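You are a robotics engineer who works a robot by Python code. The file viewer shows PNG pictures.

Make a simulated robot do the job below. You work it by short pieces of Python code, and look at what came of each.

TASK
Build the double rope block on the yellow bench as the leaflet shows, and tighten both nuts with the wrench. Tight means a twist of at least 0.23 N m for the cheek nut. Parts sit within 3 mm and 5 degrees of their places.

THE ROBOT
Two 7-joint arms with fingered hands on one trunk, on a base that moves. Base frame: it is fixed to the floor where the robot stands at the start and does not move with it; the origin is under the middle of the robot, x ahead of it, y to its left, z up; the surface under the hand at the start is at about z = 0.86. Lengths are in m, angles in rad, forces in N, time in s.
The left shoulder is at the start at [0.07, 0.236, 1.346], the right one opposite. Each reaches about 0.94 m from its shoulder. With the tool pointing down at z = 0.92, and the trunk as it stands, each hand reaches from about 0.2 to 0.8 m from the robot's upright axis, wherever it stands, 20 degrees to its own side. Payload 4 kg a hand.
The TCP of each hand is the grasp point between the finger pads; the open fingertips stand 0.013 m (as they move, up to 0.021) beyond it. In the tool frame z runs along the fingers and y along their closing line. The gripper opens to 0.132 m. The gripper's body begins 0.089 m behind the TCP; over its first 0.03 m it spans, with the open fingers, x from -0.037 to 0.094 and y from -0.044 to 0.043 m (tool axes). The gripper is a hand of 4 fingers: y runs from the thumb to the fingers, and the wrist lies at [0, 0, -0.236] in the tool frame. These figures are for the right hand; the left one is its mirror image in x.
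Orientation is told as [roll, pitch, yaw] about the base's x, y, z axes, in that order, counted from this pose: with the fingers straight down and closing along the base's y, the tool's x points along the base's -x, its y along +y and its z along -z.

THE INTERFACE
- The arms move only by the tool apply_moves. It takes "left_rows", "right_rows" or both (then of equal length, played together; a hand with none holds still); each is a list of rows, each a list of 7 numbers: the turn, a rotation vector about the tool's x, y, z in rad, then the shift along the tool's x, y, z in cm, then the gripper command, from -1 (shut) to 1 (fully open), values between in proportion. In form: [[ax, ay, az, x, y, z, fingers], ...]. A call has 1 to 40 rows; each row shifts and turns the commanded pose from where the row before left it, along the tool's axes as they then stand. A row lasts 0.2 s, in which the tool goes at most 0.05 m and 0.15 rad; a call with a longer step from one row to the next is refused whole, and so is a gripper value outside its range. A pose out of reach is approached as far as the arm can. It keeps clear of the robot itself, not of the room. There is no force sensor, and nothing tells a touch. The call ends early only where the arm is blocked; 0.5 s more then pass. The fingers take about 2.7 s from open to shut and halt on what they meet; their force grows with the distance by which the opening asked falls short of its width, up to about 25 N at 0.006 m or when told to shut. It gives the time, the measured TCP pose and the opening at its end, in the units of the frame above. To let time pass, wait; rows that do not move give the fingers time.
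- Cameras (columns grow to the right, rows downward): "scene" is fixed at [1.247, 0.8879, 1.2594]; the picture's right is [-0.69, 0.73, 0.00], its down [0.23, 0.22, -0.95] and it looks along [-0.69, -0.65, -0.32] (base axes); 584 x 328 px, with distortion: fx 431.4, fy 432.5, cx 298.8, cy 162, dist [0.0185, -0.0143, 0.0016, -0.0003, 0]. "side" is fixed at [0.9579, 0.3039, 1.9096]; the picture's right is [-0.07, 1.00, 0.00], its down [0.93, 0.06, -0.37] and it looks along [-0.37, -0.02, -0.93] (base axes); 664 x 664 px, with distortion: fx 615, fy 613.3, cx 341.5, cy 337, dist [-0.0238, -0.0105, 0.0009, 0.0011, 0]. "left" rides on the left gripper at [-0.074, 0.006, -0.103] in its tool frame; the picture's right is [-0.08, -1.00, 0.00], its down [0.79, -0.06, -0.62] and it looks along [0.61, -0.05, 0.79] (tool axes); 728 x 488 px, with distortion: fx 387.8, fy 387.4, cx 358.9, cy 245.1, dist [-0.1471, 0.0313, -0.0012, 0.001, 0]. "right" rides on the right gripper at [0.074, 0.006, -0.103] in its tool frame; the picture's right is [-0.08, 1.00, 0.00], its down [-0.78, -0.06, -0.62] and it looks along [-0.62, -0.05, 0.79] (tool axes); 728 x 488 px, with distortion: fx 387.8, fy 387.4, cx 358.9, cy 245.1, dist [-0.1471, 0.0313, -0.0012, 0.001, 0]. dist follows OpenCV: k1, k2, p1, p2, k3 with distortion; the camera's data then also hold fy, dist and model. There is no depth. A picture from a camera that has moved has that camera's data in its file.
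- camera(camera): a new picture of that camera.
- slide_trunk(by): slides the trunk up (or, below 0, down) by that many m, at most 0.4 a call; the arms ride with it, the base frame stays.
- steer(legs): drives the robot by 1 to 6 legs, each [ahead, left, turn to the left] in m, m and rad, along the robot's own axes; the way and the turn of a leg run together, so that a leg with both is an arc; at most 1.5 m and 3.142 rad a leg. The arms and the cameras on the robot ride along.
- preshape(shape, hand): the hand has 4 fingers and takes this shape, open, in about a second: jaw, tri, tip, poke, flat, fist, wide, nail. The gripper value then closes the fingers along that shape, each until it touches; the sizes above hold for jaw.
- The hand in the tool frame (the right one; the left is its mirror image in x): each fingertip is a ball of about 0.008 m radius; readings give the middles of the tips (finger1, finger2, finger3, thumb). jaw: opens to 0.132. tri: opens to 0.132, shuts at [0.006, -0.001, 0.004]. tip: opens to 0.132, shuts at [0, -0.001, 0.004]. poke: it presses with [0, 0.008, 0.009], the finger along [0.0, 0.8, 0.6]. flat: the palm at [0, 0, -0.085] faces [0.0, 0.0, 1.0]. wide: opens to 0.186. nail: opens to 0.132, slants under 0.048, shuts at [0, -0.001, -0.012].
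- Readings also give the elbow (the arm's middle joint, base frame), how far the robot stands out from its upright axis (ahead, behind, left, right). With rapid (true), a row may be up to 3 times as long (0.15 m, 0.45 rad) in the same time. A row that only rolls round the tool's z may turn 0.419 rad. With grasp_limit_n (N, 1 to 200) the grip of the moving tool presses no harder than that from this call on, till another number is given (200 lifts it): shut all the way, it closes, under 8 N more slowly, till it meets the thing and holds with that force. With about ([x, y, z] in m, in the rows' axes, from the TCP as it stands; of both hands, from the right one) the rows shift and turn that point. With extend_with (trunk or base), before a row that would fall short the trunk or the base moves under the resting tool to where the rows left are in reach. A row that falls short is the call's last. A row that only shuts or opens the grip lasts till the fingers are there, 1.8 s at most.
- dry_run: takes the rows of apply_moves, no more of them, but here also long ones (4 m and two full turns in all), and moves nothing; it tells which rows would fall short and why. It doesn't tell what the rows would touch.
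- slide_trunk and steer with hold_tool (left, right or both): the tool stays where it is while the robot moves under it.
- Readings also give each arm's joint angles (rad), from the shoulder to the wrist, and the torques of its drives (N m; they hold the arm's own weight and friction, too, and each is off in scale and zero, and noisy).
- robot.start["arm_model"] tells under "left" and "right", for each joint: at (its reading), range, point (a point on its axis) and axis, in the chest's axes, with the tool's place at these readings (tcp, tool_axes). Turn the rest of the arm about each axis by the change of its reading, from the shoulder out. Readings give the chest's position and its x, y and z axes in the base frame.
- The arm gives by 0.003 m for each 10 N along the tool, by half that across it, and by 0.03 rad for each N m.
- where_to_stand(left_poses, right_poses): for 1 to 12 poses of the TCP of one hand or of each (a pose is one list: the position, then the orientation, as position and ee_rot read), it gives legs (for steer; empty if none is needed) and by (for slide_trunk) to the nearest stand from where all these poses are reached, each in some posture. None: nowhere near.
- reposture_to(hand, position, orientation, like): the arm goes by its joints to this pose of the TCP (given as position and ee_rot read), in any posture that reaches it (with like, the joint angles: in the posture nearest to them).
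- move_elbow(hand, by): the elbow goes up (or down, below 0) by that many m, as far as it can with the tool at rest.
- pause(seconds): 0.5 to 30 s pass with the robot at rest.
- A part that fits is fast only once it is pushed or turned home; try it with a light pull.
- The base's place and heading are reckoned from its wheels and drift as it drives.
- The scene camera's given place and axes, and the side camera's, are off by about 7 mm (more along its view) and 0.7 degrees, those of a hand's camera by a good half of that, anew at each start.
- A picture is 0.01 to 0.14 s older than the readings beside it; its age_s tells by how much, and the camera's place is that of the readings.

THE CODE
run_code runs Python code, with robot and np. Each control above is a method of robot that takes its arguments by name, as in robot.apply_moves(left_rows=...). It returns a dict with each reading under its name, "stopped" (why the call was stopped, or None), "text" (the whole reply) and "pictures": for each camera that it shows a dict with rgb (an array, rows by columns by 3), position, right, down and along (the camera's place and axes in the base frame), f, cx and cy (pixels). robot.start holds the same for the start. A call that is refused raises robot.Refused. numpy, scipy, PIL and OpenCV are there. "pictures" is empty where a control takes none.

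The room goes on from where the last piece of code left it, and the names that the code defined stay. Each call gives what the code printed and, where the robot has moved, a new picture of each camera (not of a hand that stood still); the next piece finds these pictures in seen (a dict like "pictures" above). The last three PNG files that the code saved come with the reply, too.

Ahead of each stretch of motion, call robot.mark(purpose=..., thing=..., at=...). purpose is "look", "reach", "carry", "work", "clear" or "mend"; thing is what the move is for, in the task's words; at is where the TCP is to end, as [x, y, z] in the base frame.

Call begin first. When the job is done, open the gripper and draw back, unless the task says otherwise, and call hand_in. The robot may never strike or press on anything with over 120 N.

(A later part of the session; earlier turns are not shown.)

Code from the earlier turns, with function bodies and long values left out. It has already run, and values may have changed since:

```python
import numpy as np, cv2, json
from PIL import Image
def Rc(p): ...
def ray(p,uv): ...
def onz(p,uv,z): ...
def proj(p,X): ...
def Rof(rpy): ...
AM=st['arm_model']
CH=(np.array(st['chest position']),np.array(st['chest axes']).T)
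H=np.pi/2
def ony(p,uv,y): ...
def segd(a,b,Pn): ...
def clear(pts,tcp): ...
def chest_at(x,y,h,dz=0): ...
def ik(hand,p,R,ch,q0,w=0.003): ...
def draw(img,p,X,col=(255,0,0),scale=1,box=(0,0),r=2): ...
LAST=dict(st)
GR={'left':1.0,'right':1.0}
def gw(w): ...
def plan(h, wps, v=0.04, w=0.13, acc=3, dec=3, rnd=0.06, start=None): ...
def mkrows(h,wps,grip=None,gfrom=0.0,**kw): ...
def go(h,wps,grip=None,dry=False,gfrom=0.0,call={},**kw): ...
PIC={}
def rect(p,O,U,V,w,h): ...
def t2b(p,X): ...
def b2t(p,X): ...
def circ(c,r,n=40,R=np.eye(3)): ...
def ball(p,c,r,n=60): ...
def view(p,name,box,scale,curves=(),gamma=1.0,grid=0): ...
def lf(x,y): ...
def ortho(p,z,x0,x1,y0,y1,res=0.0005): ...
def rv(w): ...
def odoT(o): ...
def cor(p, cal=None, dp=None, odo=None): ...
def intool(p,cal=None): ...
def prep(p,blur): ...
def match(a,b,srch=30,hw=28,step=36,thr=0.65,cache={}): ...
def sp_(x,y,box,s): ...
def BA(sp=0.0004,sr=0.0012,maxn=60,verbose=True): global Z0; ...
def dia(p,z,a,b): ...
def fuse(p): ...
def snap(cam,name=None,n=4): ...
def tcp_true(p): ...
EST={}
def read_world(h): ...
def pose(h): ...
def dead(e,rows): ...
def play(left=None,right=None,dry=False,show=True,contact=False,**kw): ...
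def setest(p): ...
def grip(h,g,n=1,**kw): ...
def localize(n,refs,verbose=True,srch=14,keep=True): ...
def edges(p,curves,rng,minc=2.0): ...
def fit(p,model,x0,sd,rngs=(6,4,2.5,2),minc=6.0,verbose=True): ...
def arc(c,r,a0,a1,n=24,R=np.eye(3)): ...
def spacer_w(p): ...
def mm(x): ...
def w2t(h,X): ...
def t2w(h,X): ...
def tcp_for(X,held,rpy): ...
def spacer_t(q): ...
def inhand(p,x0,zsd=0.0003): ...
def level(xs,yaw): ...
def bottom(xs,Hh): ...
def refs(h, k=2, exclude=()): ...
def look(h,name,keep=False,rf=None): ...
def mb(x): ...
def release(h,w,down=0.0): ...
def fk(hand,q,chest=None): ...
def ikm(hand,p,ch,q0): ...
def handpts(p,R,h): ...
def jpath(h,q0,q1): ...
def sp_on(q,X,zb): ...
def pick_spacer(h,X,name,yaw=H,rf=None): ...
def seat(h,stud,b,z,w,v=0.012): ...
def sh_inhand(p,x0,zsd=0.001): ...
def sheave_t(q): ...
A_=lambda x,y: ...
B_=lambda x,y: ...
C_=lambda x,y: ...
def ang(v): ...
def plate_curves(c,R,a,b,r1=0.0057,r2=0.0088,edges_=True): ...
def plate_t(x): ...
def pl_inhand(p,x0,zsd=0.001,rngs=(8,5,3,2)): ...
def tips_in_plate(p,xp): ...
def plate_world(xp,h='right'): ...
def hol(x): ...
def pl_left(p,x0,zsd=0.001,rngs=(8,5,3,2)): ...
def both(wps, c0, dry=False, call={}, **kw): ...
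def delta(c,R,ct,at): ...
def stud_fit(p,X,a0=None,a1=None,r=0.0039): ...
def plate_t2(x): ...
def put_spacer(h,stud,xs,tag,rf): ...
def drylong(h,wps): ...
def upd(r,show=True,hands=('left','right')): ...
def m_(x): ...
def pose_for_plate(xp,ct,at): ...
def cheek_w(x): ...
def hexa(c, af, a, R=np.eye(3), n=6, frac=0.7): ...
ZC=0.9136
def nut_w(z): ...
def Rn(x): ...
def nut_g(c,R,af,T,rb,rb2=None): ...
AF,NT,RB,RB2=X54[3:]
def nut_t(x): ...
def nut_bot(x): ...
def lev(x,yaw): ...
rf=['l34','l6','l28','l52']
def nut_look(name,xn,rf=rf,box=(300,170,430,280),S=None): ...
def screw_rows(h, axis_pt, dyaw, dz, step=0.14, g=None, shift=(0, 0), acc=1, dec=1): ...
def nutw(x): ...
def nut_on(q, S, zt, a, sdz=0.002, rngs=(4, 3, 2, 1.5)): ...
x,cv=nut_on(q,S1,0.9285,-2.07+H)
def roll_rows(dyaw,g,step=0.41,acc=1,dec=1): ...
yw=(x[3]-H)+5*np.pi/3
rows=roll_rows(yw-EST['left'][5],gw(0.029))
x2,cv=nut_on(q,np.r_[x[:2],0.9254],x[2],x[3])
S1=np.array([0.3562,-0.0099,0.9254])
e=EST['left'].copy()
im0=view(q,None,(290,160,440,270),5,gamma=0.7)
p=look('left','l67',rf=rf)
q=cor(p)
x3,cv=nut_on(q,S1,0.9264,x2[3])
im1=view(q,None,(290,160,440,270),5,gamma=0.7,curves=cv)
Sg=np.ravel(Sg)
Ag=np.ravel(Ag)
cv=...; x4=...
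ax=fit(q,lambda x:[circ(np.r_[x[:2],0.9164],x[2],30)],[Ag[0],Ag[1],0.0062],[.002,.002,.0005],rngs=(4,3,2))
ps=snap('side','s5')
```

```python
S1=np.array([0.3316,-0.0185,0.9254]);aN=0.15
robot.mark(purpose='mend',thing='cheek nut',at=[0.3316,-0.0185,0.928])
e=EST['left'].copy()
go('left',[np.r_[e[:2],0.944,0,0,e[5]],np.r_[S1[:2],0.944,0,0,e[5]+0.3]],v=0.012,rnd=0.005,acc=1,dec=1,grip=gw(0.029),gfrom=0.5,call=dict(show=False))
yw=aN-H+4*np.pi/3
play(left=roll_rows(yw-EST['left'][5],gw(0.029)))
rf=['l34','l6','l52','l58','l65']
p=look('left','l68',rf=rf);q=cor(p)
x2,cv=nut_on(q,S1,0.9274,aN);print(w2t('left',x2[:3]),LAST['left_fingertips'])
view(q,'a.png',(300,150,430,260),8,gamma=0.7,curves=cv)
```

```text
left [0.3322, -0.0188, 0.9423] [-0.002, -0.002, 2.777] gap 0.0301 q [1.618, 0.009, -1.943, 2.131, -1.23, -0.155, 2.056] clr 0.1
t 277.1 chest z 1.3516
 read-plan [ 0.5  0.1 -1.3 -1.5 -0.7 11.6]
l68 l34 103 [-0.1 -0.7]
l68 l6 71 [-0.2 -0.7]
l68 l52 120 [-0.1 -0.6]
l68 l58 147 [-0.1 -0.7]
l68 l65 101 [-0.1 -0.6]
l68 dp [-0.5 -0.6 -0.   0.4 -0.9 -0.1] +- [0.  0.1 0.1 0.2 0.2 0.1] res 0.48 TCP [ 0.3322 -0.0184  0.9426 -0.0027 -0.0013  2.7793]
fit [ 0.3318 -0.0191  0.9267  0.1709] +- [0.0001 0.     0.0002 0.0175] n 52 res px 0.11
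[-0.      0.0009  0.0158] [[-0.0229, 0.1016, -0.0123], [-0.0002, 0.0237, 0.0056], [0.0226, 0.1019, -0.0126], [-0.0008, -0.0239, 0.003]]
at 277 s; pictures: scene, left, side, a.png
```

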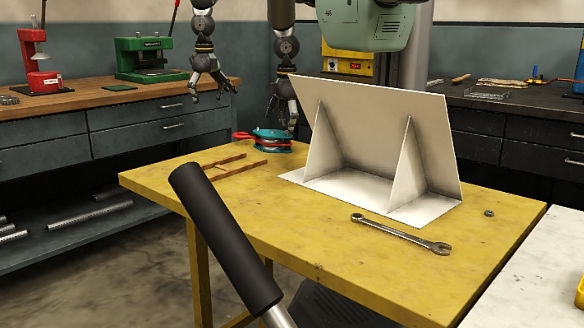

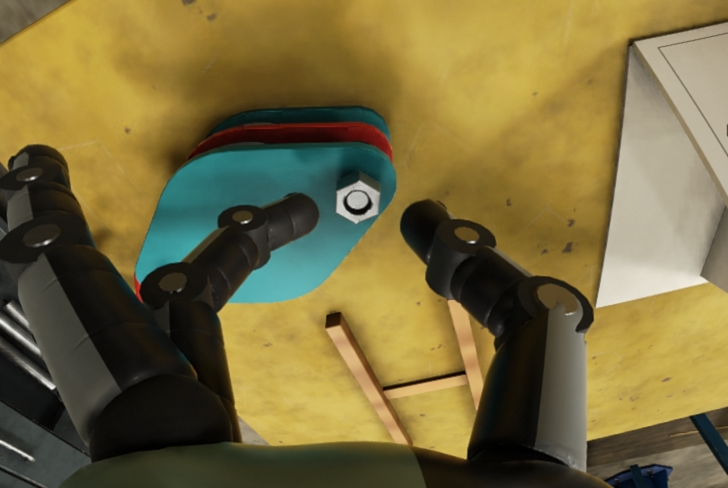

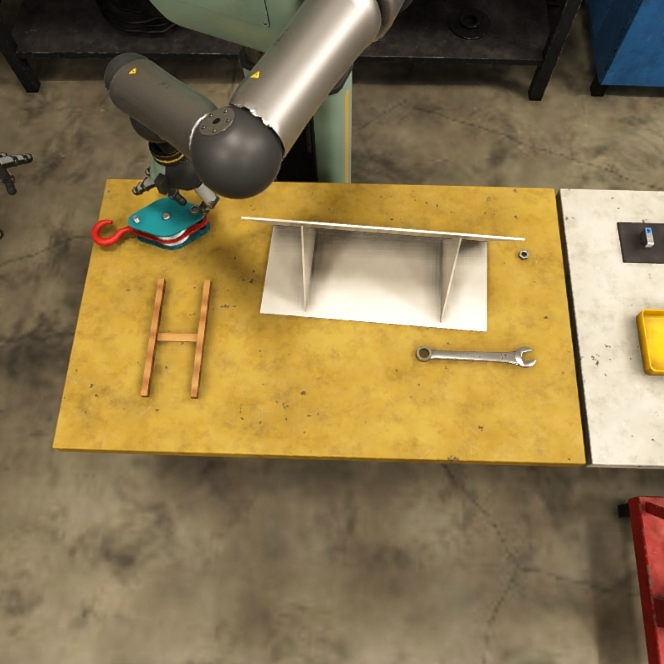

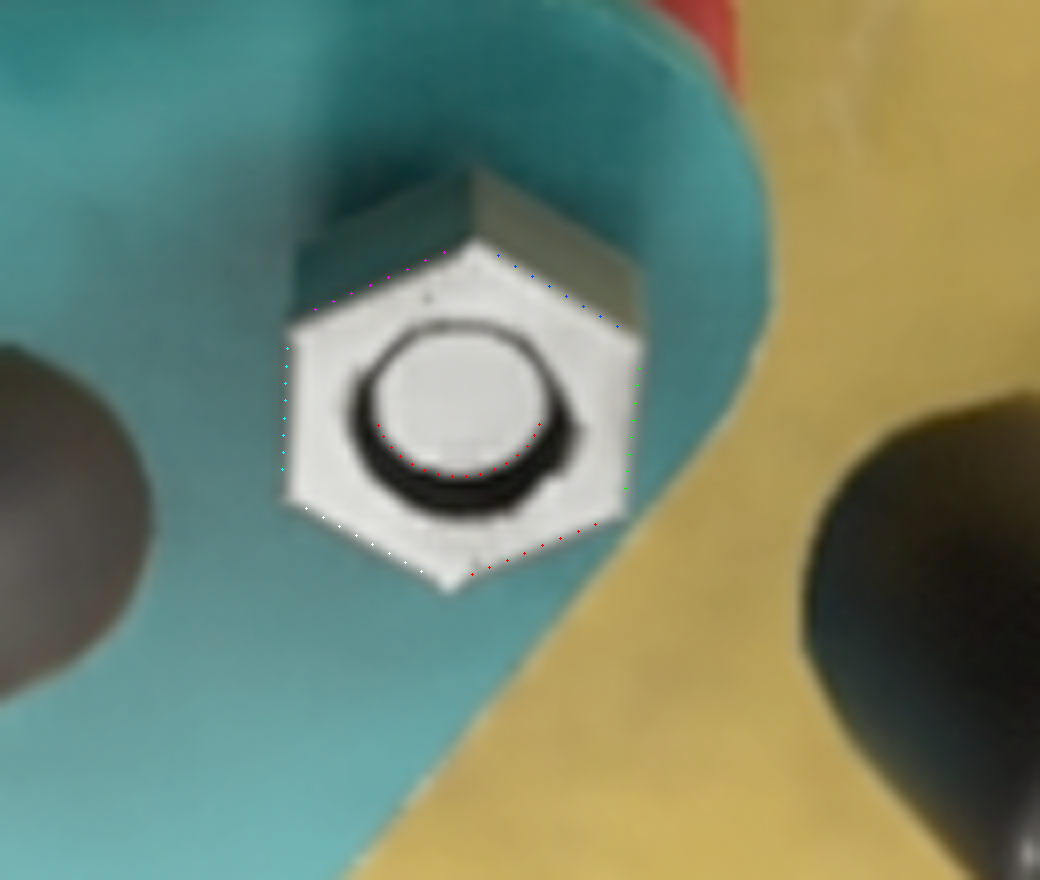

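```python
S1=np.array([0.3318,-0.0190,0.9254])
robot.mark(purpose='work',thing='cheek nut',at=[0.3318,-0.019,0.928])
e=EST['left'].copy()
go('left',[np.r_[e[:2]+0.8*(S1[:2]-e[:2]),0.9280,0,0,0.171-H+4*np.pi/3]],v=0.008,acc=0,dec=1,call=dict(show=False))
grip('left',-1,grasp_limit_n=12)
print(LAST['left_fingertips'])
p=look('left','l69',rf=rf);q=cor(p)
x3,cv=nut_on(q,S1,0.9268,0.171);print(w2t('left',x3[:3]))
im0=view(q,None,(290,160,440,270),5,gamma=0.7,curves=cv);y0=EST['left'][5]
play(left=roll_rows(-2.1,-1.0,step=0.22))
print(LAST['left_fingertips'],LAST['left_joint torques'])
p=look('left','l70',rf=rf);q=cor(p)
x4,cv=nut_on(q,S1,0.9263,x3[3]-2.1);print(w2t('left',x4[:3]),x4[3]-x3[3],EST['left'][5]-y0)
im1=view(q,None,(290,160,440,270),5,gamma=0.7,curves=cv)
Image.fromarray(np.hstack([im0,im1])).save('a.png')
```

```text
left [0.3322, -0.0203, 0.9279] [0.001, 0.005, 2.781] gap 0.0144 q [1.59, 0.0, -1.967, 2.108, -1.218, -0.19, 2.046] clr 0.1
t 279.7 chest z 1.3515
 read-plan [ 0.7 -0.4 -0.1  0.6  3.  -4. ]
[[-0.0234, 0.0947, -0.0048], [-0.0008, 0.0143, 0.0054], [0.023, 0.0941, -0.0052], [0.0001, -0.0162, 0.0027]]
l69 l34 79 [ 1.5 -0.1]
l69 l6 42 [ 1.7 -0.2]
l69 l52 91 [ 1.5 -0. ]
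l69 l58 136 [ 1.4 -0.1]
l69 l65 106 [1.1 0.3]
l69 dp [-0.2 -0.1  0.5  0.  -1.1  1.5] +- [0.  0.1 0.1 0.1 0.2 0.2] res 0.54 TCP [ 0.3325 -0.0195  0.9289 -0.0004  0.006   2.7841]
fit [ 0.332  -0.019   0.9267  0.1808] +- [0.0001 0.0001 0.0001 0.0228] n 47 res px 0.13
[-0.0007 -0.0003  0.0022]
left [0.3304, -0.0192, 0.9292] [-0.001, 0.004, 0.677] gap 0.0145 q [1.766, -0.08, -2.11, 2.131, -0.993, -0.115, -0.005] clr 0.099
t 282.3 chest z 1.3477
 read-plan [-1.2  1.1  0.3  4.   7.3 -4.5]
[[-0.0223, 0.0788, 0.0038], [-0.0008, 0.0143, 0.0054], [0.0231, 0.0787, 0.0044], [-0.0004, -0.0148, 0.0026]] [16.78, 2.5, 6.79, 0.52, -0.6, -0.41, -0.07]
l70 l34 41 [-0.4  0.3]
l70 l6 42 [-0.4  0.2]
l70 l52 44 [-0.7  1.1]
l70 l58 37 [-0.5  1.2]
l70 l65 15 [-0.7 -1.2]
l70 dp [-0.5 -0.7 -1.4  0.5  2.6  4.3] +- [0.1 0.1 0.1 0.5 0.5 0.3] res 0.43 TCP [ 0.3311 -0.0193  0.9286  0.002   0.005   0.6837]
fit [ 0.3315 -0.019   0.9264 -1.8984] +- [0.0001 0.0001 0.0002 0.0219] n 38 res px 0.13
[-0.0005  0.      0.0021] -2.079270506609922 -2.1003811371499377
at 282 s; pictures: scene, left, side, a.png
```

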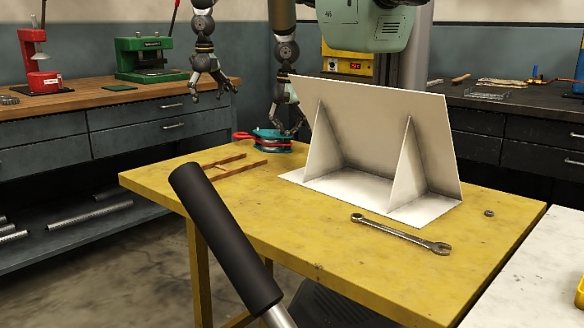

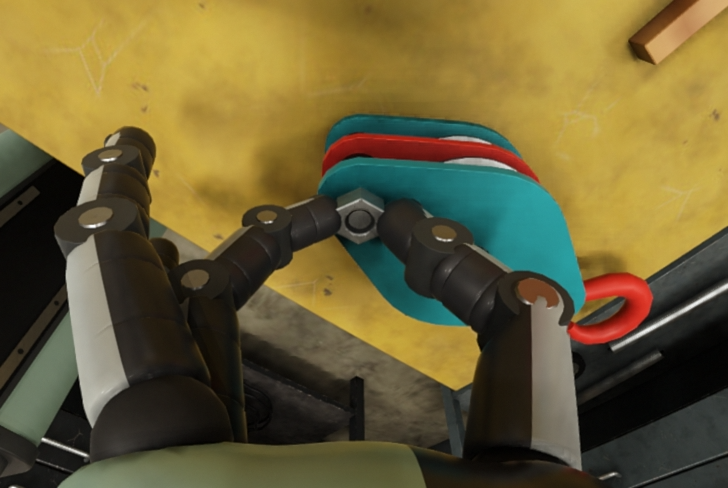

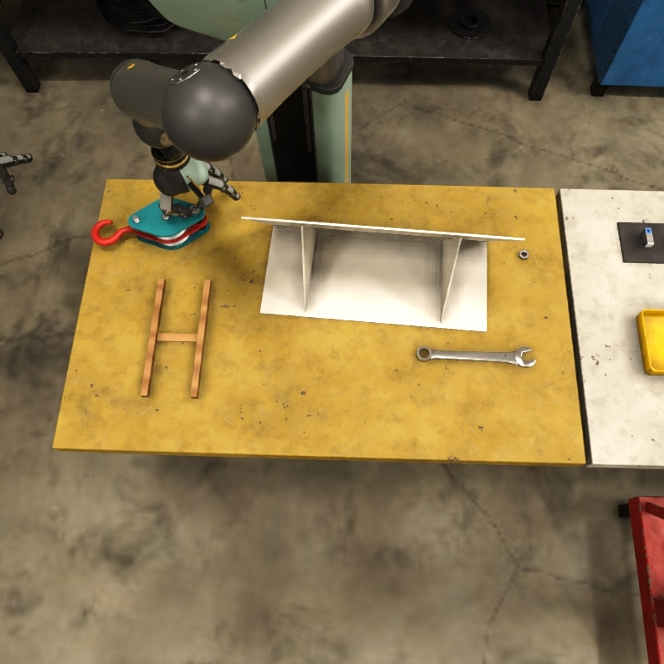

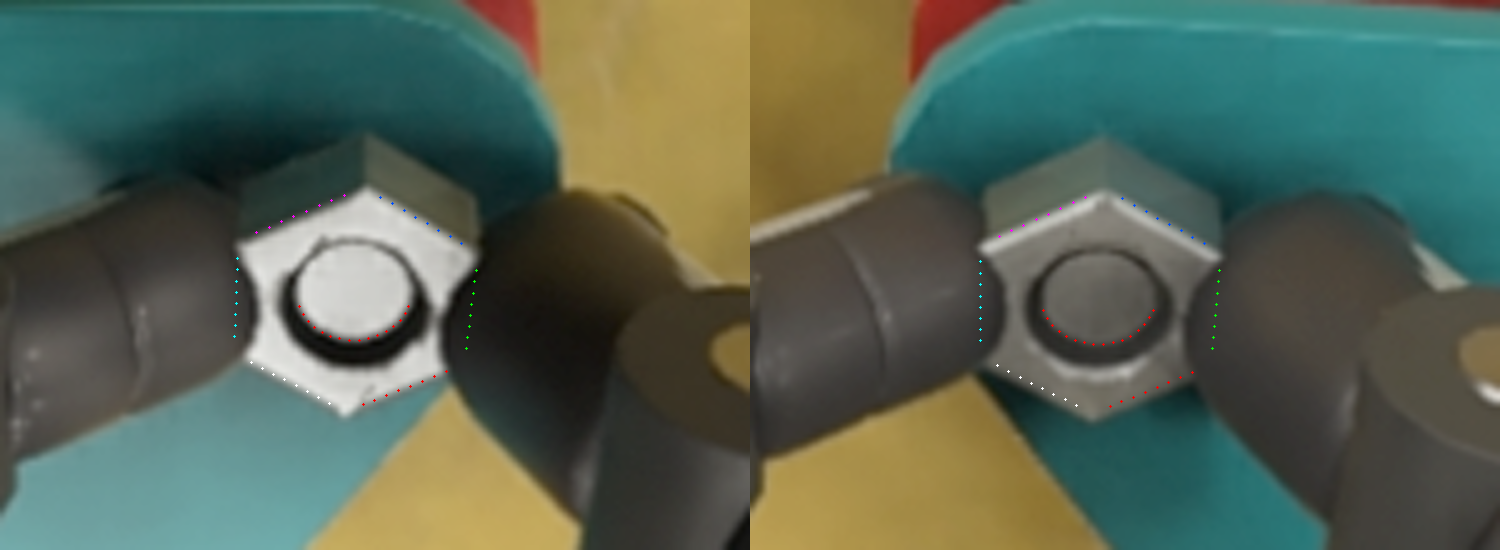

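```python
play(left=roll_rows(-2.9,-1.0,step=0.25))
print(LAST['left_fingertips'],LAST['left_joint torques'])
p=look('left','l71',rf=rf);q=cor(p)
x4,cv=nut_on(q,S1,0.9258,x4[3]-2.9);print(w2t('left',x4[:3]),(x4[3]-EST['left'][5]+H)%(np.pi/3))
im0=view(q,None,(290,160,440,270),5,gamma=0.7,curves=cv)
Image.fromarray(im0).save('a.png')
ok=abs(LAST['left_finger_gap']-0.0145)<0.003 and np.linalg.norm(w2t('left',x4[:3])[:2])<0.002
if ok:
    play(left=[[0]*6+[gw(0.029)]]+roll_rows(5*np.pi/3,gw(0.029)))
    p=look('left','l72',rf=rf);q=cor(p)
    x5,cv=nut_on(q,S1,0.9255,x4[3]);print(w2t('left',x5[:3]),(x5[3]-EST['left'][5]+H)%(np.pi/3))
    im1=view(q,None,(290,160,440,270),5,gamma=0.7,curves=cv)
    Image.fromarray(np.hstack([im0,im1])).save('a.png')
```

```text
left [0.3317, -0.0188, 0.9286] [0.0, 0.003, -2.226] gap 0.0145 q [1.885, -0.173, -2.218, 2.135, -0.822, -0.075, -2.859] clr 0.099
t 285.2 chest z 1.3514
 read-plan [ 1.5  1.3  0.   3.2  7.4 -7.1]
[[-0.0223, 0.0788, 0.0038], [0.0001, 0.0129, 0.0045], [0.0231, 0.0787, 0.0044], [0.0005, -0.0161, 0.0029]] [15.43, 3.0, 8.13, -0.33, 0.69, -0.37, -0.12]
l71 l34 29 [ 0.3 -1.3]
l71 l6 28 [ 0.5 -1.3]
l71 l52 16 [-0.  -0.6]
l71 l58 76 [-0.3 -0.8]
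l71 l65 37 [-0.3 -0.4]
l71 dp [ 0.5 -1.  -0.5  0.3 -0.2  2.7] +- [0.1 0.1 0.1 0.3 0.2 0.2] res 0.65 TCP [ 0.3329 -0.0187  0.9279  0.0002  0.004  -2.2208]
fit [ 0.3325 -0.0185  0.9257 -4.8006] +- [0.0001 0.0001 0.0001 0.0249] n 55 res px 0.32
[-0.0001 -0.0004  0.0022] 0.03817646251112916
left [0.3323, -0.0196, 0.9287] [-0.004, 0.001, 3.016] gap 0.0291 q [1.599, 0.0, -1.972, 2.108, -1.21, -0.178, 2.279] clr 0.1
t 289.7 chest z 1.3506
 read-plan [ 0.3 -0.2  0.8 -0.6 -1.2  3.5]
l72 l34 84 [-0.7 -0.3]
l72 l6 41 [-0.8 -0.2]
l72 l52 90 [-0.7 -0.2]
l72 l58 74 [-0.8 -0.2]
l72 l65 172 [-0.8 -0.5]
l72 dp [-0.4 -0.6 -0.2  0.   0.3  1.3] +- [0.  0.  0.1 0.1 0.1 0.1] res 0.62 TCP [ 0.332  -0.0189  0.929  -0.0036 -0.0008  3.0195]
fit [ 0.3328 -0.0187  0.9257 -4.8102] +- [0.0001 0.     0.0001 0.0196] n 70 res px 0.31
[ 0.0007 -0.0002  0.0033] 0.024256150496281936
at 290 s; pictures: scene, left, side, a.png
```

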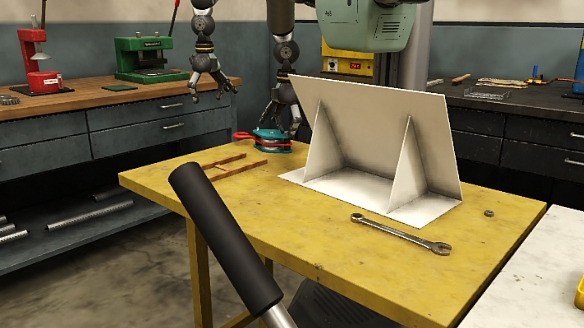

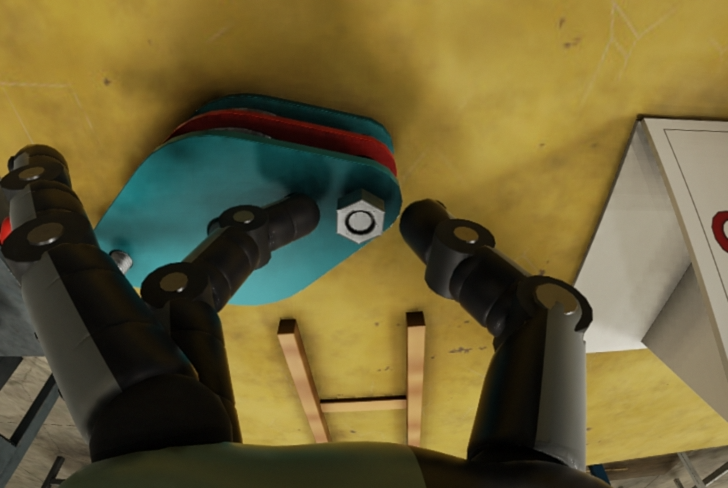

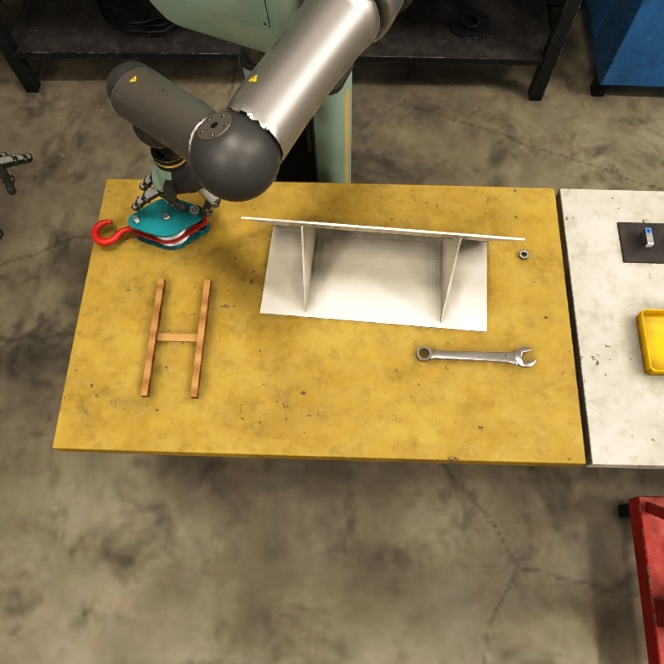

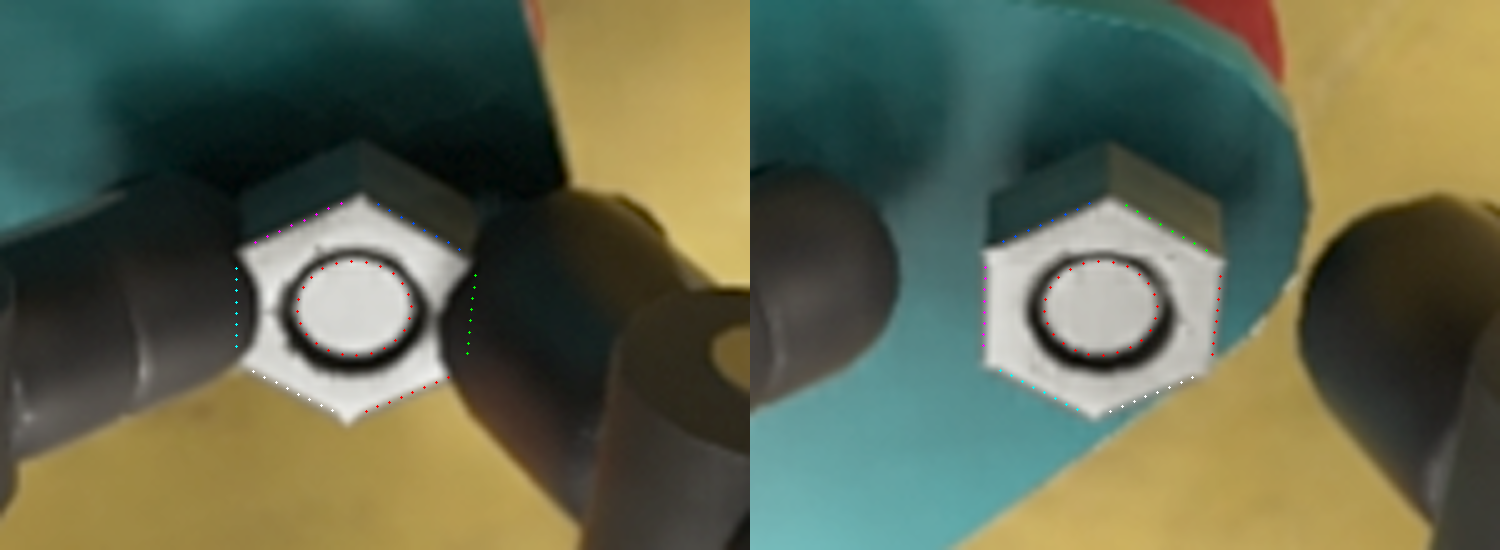

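```python
CNT=[72]
def nm():
    CNT[0]+=1;return 'l%d'%CNT[0]
def stroke(x,zt,turn=5*np.pi/3,back=True,N=12,step=0.28,rfs=None,pitch=0.0015):
    # x = [x,y,ztop,angle] of the nut, hand wound up and open
    e=EST['left'].copy();da=(x[3]-e[5]+H+np.pi/6)%(np.pi/3)-np.pi/6
    d=np.r_[0.7*(x[:2]-e[:2]),0.8*(zt-e[2])];dt=Rof(e[3:]).T@d*100
    play(left=[[0,0,float(-0.7*da),*map(float,dt),GR['left']],[0]*6+[-1.0]],show=False,grasp_limit_n=N)
    g0=LAST['left_finger_gap']
    play(left=roll_rows(-turn,-1.0,step=step),show=False)
    p=look('left',nm(),rf=rfs or rf);q=cor(p);S=np.r_[x[:2],0.9254]
    y,cv=nut_on(q,S,x[2]-pitch*turn/2/np.pi,x[3]-turn);b=w2t('left',y[:3]);lag=(y[3]-EST['left'][5]+H+np.pi/6)%(np.pi/3)-np.pi/6
    print('gap',g0,LAST['left_finger_gap'],'in hand',b,'lag',round(lag,3),'q7',LAST['left_joint angles'][6],'tq',LAST['left_joint torques'][6],LAST['left_fingertips'])
    ims=[view(q,None,(290,160,440,270),4,gamma=0.7,curves=cv)]
    ok=abs(LAST['left_finger_gap']-0.0142)<0.003 and np.linalg.norm(b[:2])<0.002 and abs(lag)<0.15
    if ok and back:
        play(left=[[0]*6+[gw(0.029)]]+roll_rows(back if back is not True else 5*np.pi/3,gw(0.029)),show=False)
        p=look('left',nm(),rf=rfs or rf);q=cor(p)
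        y,cv=nut_on(q,np.r_[y[:2],0.9254],y[2],y[3]);print(w2t('left',y[:3]))
        ims.append(view(q,None,(290,160,440,270),4,gamma=0.7,curves=cv))
    return ok,y,np.hstack(ims+[ims[0]*0]*(2-len(ims)))
import io,contextlib
_loc=localize
def localize(n,refs,verbose=True,srch=14,keep=True):
    b=io.StringIO()
    with contextlib.redirect_stdout(b): _loc(n,refs,verbose,srch,keep)
    print(b.getvalue().strip().split('\n')[-1])
ims=[];x=x5
for i in range(2):
    ok,x,im=stroke(x,0.9274);ims.append(im)
    if not ok: break
Image.fromarray(np.vstack(ims)).save('a.png');print(ok,x)
```

```text
l73 dp [ 0.   0.7 -0.3  2.1 -0.4  0.3] +- [0.1 0.1 0.1 0.4 0.2 0.2] res 0.65 TCP [ 0.3332 -0.0186  0.9272 -0.0004 -0.0019 -2.2055]
fit [  0.3326  -0.0184   0.9246 -10.2964] +- [0.0001 0.0002 0.0003 0.03  ] n 23 res px 0.29
gap 0.0151 0.0001 in hand [-0.0002 -0.0006  0.0026] lag -0.237 q7 -2.85 tq -0.03 [[-0.0229, 0.0826, 0.0021], [-0.0003, 0.0044, 0.005], [0.023, 0.0841, 0.0019], [0.0002, -0.0042, 0.0013]]
False [  0.3326  -0.0184   0.9246 -10.2964]
at 296 s; pictures: scene, left, side, a.png
```

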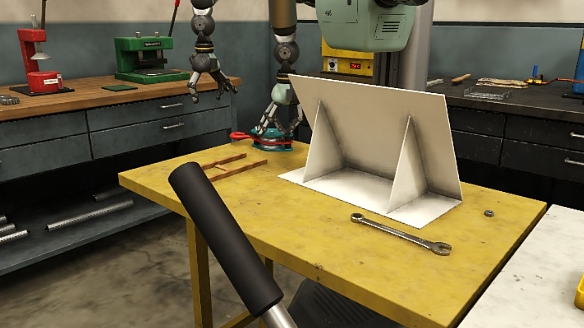

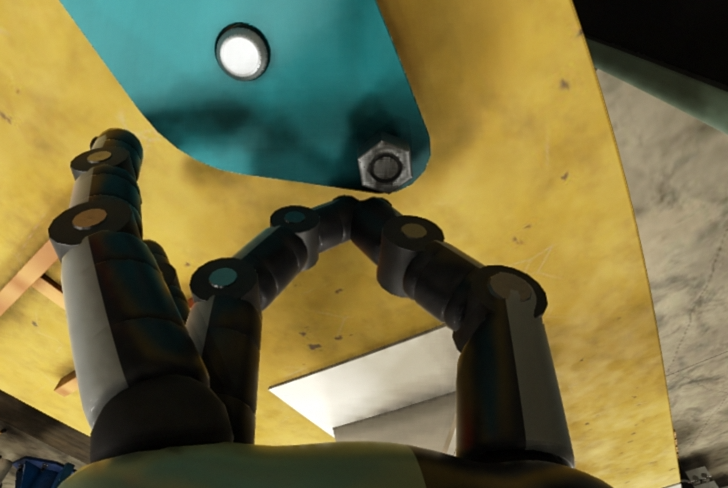

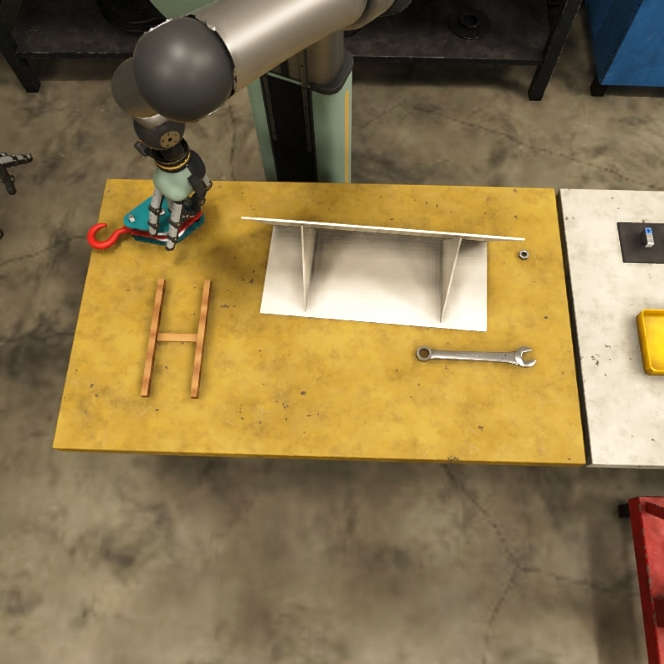

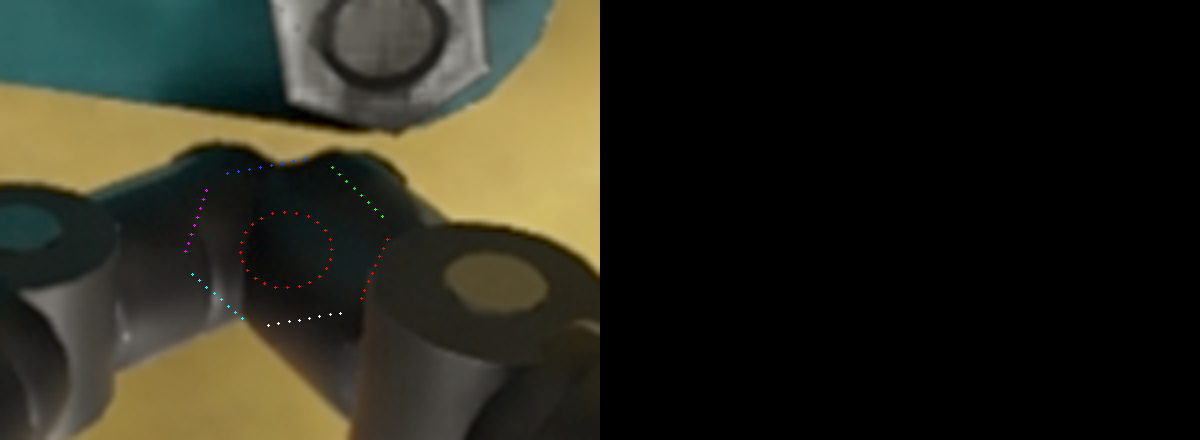

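```python
p=PIC['l73'];q=cor(p)
Sg=np.ravel(onz(q,np.array([[385.,167.]]),0.9254));Ag=np.ravel(onz(q,np.array([[240.,57.]]),0.9164));print(Sg,Ag)
for a0 in(0,0.26,0.52,0.79):
    x4,cv=nut_on(q,Sg,0.925,a0)
ax=fit(q,lambda x:[circ(np.r_[x[:2],0.9164],x[2],30)],[Ag[0],Ag[1],0.0058],[.002,.002,.0005],rngs=(4,3,2))
print('angle',np.arctan2(*(x4[:2]-ax[:2])[::-1]),np.linalg.norm(x4[:2]-ax[:2]))
view(q,'a.png',(320,120,450,240),8,gamma=0.6,curves=cv)
print(LAST['text'])
```

```text
[ 0.3146 -0.0327  0.9254] [ 0.3349 -0.0847  0.9164]
fit [ 0.3147 -0.0324  0.9255 -0.2801] +- [0.0001 0.0001 0.0002 0.0294] n 46 res px 0.31
fit [ 0.3146 -0.0324  0.9263  0.177 ] +- [0.0001 0.0001 0.0002 0.0268] n 43 res px 0.37
fit [ 0.3147 -0.0324  0.9258  0.6541] +- [0.0001 0.0001 0.0002 0.0184] n 54 res px 0.3
fit [ 0.3147 -0.0324  0.9258  0.6528] +- [0.0001 0.0001 0.0002 0.0185] n 55 res px 0.28
fit [ 0.335  -0.0848  0.006 ] +- [0.0001 0.0001 0.    ] n 27 res px 0.31
angle 1.9411977021050446 0.05616867991884565
t: 295.6
left_position: [0.3326, -0.0206, 0.9271]
left_ee_rot: [0.0, -0.003, -2.208]
left_finger_gap: 0.0001
left_shape: tip
left_fingertips: [[-0.0229, 0.0826, 0.0021], [-0.0003, 0.0044, 0.005], [0.023, 0.0841, 0.0019], [0.0002, -0.0042, 0.0013]]
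left_joint angles: [1.881, -0.162, -2.22, 2.136, -0.817, -0.08, -2.85]
left_joint torques: [14.93, 3.41, 6.58, 0.35, 0.07, -0.06, -0.03]
left_elbow: [0.4853, 0.1184, 1.437]
right_position: [0.3978, -0.3342, 0.9995]
right_ee_rot: [0.0, 0.001, 1.574]
right_finger_gap: 0.0727
right_shape: tip
right_fingertips: [[0.0233, 0.1033, -0.0118], [0.0001, 0.0443, 0.005], [-0.0236, 0.1024, -0.0117], [0.0005, -0.0464, 0.0034]]
right_joint angles: [1.904, 0.949, -2.135, 2.025, -1.227, 0.044, -0.88]
right_joint torques: [19.8, -2.89, 6.02, -2.41, -0.04, 0.19, -0.2]
right_elbow: [0.165, -0.466, 1.4066]
left joints allow a turn about the tool's z of: [0.175, -5.934]
trunk travel left (down, up): [-0.83, 0.11]
robot x, y, heading: [0.0602, 0.0991, -0.334]
stands out: [0.537, 0.288, 0.3, 0.585]
chest position: [0.0633, 0.0968, 1.3511]
chest axes: [[0.9447, -0.328, -0.0034], [0.328, 0.9447, 0.0015], [0.0027, -0.0025, 1.0]]
at 296 s; pictures: a.png
```

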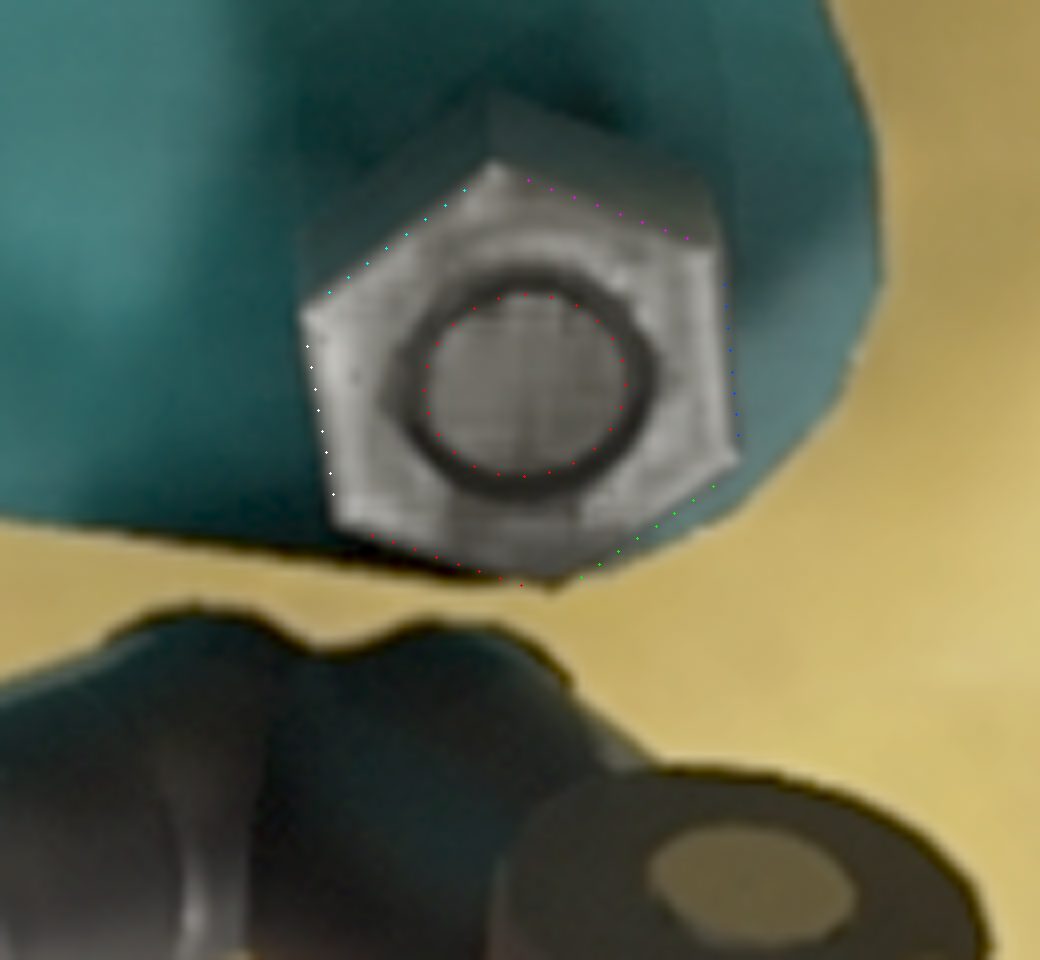

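```python
pr=snap('right','r28');qr=cor(pr)
S1=np.array([0.3147,-0.0324,0.9254]);u=proj(qr,S1);print(u,qr['position'])
Image.fromarray(pr['rgb']).save('a.png')
x0,y0=int(u[0])-45,int(u[1])-30
view(qr,'b.png',(x0,y0,x0+100,y0+90),10,gamma=0.7,curves=[circ(np.r_[S1[:2],ZC],0.0057),circ(S1,0.0041)])
```

```text
[470.1815 428.2904] [ 0.3976 -0.4004  1.0994]
at 296 s; pictures: a.png, b.png
```

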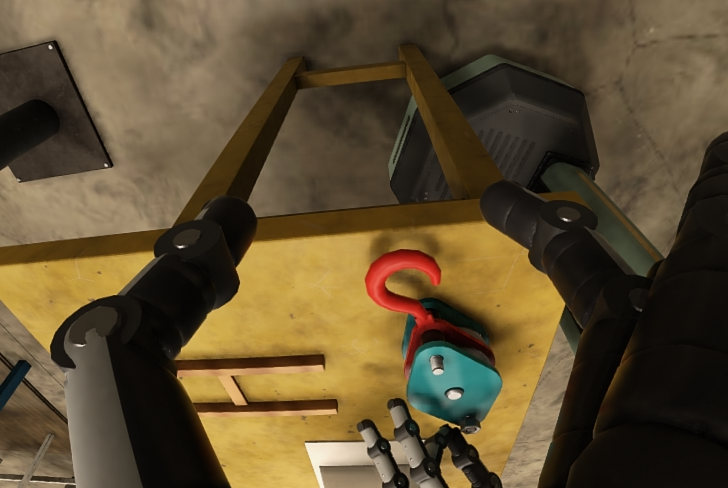

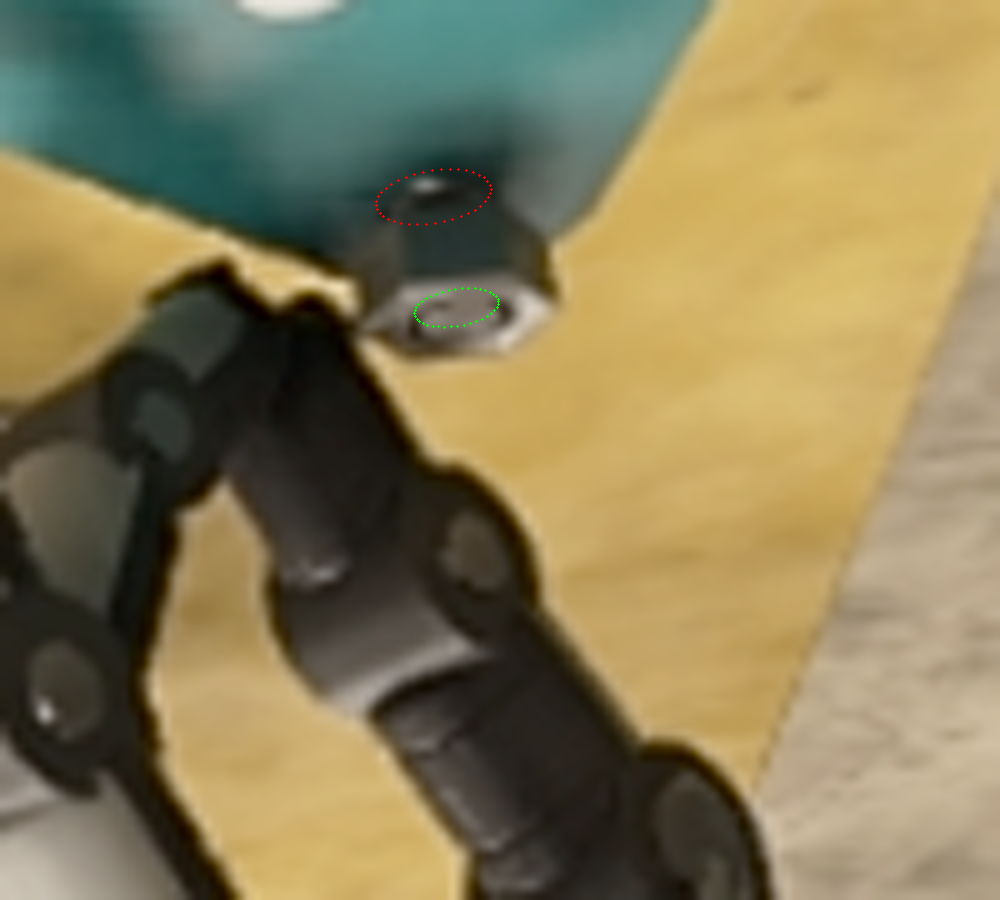

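```python
def atx(p,uv,xx):
    d=np.ravel(ray(p,np.array([uv],float)));o=p['position'];return o+d*(xx-o[0])/d[0]
print('tip  DIP',atx(intool(PIC['l65']),(240,216),-0.009),atx(intool(PIC['l65']),(467,234),-0.0105))
print('nail DIP',atx(intool(PIC['l53']),(221,228),-0.009),atx(intool(PIC['l53']),(502,242),-0.0105))
print('jaw  DIP',atx(intool(PIC['l52']),(138,154),-0.032),atx(intool(PIC['l52']),(552,243),-0.0105))
SCn=np.array([0.335,-0.0848]);aSn=1.9412
ub=np.array([np.cos(aSn),np.sin(aSn),0]);HK=np.r_[SCn,0.887]-0.124*ub;print(HK)
localize('r28',['r1','r4','l34'],keep=False);qr=cor(pr)
im=ortho(qr,0.887,HK[0]-0.05,HK[0]+0.05,HK[1]-0.05,HK[1]+0.07,0.000125)
for k in range(0,101,10): cv2.line(im,(0,k*8),(12,k*8),(0,0,255),1);cv2.line(im,(k*8,0),(k*8,12),(0,0,255),1)
cv2.circle(im,(400,400),4,(0,0,255),-1);cv2.circle(im,(400,400),224,(0,0,255),1)
Image.fromarray(im).save('a.png')
```

```text
tip  DIP [-0.009   0.0385 -0.012 ] [-0.0105 -0.0329 -0.0162]
nail DIP [-0.009   0.0427 -0.019 ] [-0.0105 -0.0435 -0.0193]
jaw  DIP [-0.032   0.0636 -0.0184] [-0.0105 -0.061  -0.0181]
[ 0.3799 -0.2004  0.887 ]
r28 dp [-0.2 -0.  -1.2  0.3  0.3 -0.3] +- [0.1 0.  0.1 0.1 0.1 0.2] res 0.63 TCP [ 0.3997 -0.3326  0.9984 -0.0009  0.0006  1.5768]
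at 296 s; pictures: a.png
```

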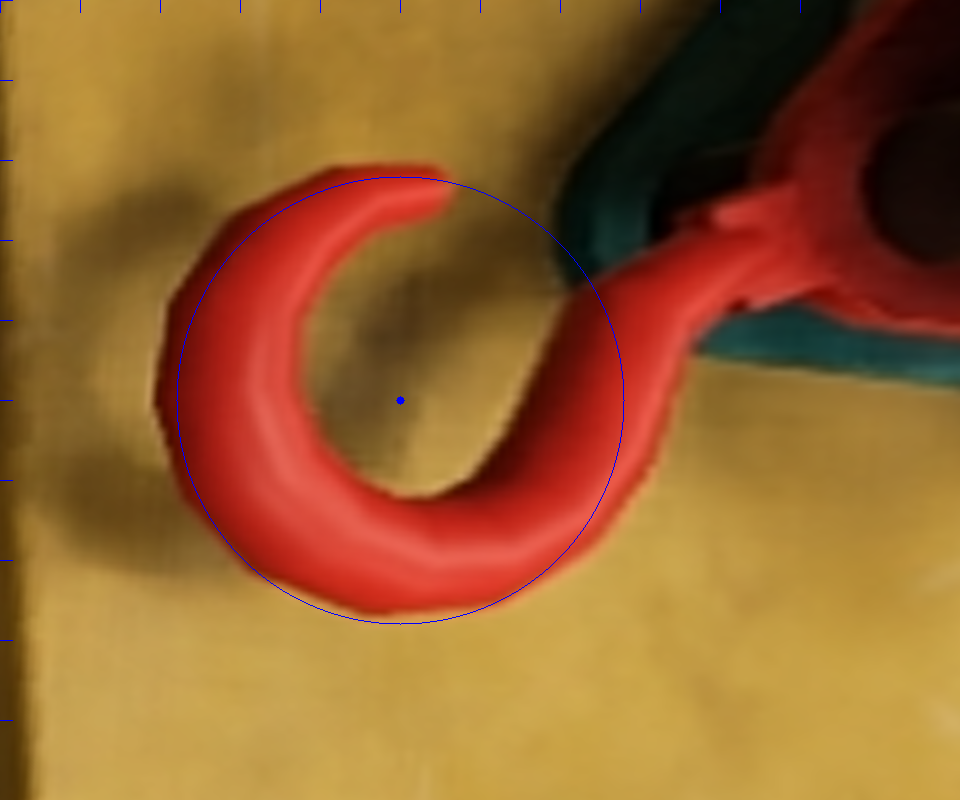

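```python
HK=np.array([0.3788,-0.2015,0.8867]);LEAN=0.75
def hook_pose(C,a,back=0.0):
    rp=np.array([0,-LEAN,a]);return tcp_for(C,np.array([0,-0.0005,0.0045+back]),rp)
g0=hook_pose(HK,aSn,0.035);g1=hook_pose(HK,aSn);HK0=np.array([0.362,-0.191,0.8867]);g2=hook_pose(HK0,1.60)
print(g0,g1,g2)
drylong('right',[g0,g1,g2])
for g in(g0,g1,g2):
    qq,err,pts,_=ik('right',g[:3],Rof(g[3:]),CH,np.array(LAST['right_joint angles']));print(qq.round(2),err,pts[3].round(2))
print(AM['right']['range'])
```

```text
[ 0.3881 -0.2268  0.9156  0.     -0.75    1.9412] [ 0.3794 -0.2045  0.89    0.     -0.75    1.9412] [ 0.3616 -0.1941  0.89    0.     -0.75    1.6   ]
every row is in reach
right fingertips at the last pose, as now bent (base frame): [[0.259, -0.219, 0.885], [0.317, -0.19, 0.888], [0.259, -0.186, 0.916], [0.407, -0.188, 0.889]]
[ 1.55  0.79 -2.16  1.56 -0.9   0.74 -1.48] 8.03500142001687e-05 [ 0.22 -0.45  1.33]
[ 1.48  0.77 -2.15  1.58 -0.85  0.68 -1.44] 7.42339887499965e-05 [ 0.22 -0.45  1.31]
[ 1.43  1.01 -2.11  1.82 -0.64  0.46 -1.14] 4.463795920526613e-05 [ 0.15 -0.48  1.3 ]
[[-1.15192, 2.96706], [-0.40143, 2.56563], [-2.56563, 2.56563], [0.03491, 2.51327], [-1.46608, 1.46608], [-2.00713, 2.00713], [-3.00197, 3.00197]]
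at 296 s; pictures: scene, side
```

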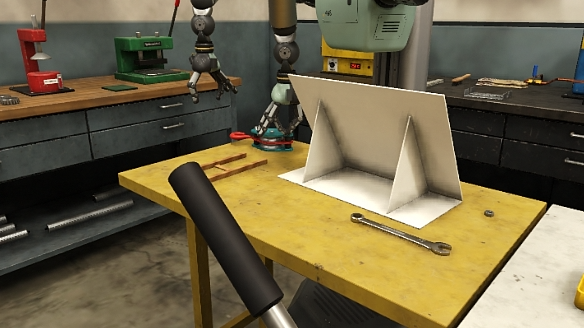

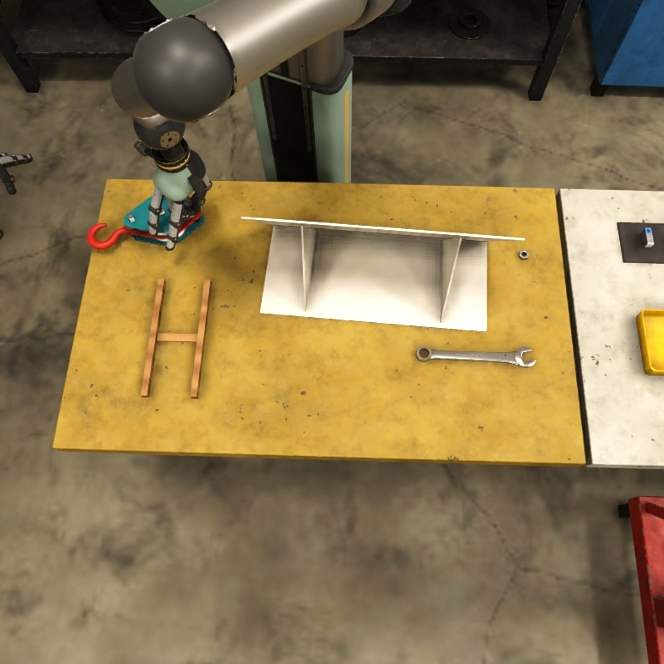

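```python
robot.mark(purpose='mend',thing='rope block',at=[float(v) for v in g1[:3]])
e=EST['left'].copy()
L=mkrows('left',[np.r_[e[:2],0.952,0,0,e[5]],np.r_[0.356,-0.010,0.952,0,0,e[5]+0.5]],v=0.008,rnd=0.008,acc=1,dec=1)
Rr=mkrows('right',[hook_pose(HK,aSn,0.07),g0],v=0.03,w=0.12,rnd=0.03,acc=2,dec=3)
print(len(L),len(Rr))
play(left=L,right=Rr)
pr=snap('right','r29');localize('r29',['r1','r4','l34','l52'],keep=False);qr=cor(pr)
ft=np.array(LAST['right_fingertips']);print(ft)
view(qr,'a.png',(0,0,728,488),1.5,curves=[circ(HK,0.028),circ(HK,0.001)])
```

```text
8 11
left [0.3551, -0.0117, 0.9525] [0.002, 0.0, -1.705] gap 0.0001 q [1.901, -0.052, -2.162, 2.168, -0.89, -0.042, -2.407] clr 0.09
right [0.3878, -0.2248, 0.9184] [-0.005, -0.752, 1.941] gap 0.0727 q [1.532, 0.822, -2.117, 1.588, -0.934, 0.709, -1.487] clr 0.305
t 298.8 chest z 1.3511
 read-plan [-0.1 -0.9  0.5  2.   0.   3.1]
 read-plan [ 1.1  2.9  2.8 -5.  -2.   2.4]
r29 dp [-0.9  0.5 -0.5 -0.3 -0.3 -1.6] +- [0.1 0.1 0.  0.1 0.1 0.2] res 0.61 TCP [ 0.3882 -0.224   0.9175 -0.0053 -0.7501  1.9419]
[[ 0.0233  0.1033 -0.0118]
 [ 0.0001  0.0443  0.005 ]
 [-0.0236  0.1024 -0.0117]
 [ 0.0005 -0.0464  0.0034]]
at 299 s; pictures: scene, right, left, side, a.png
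```

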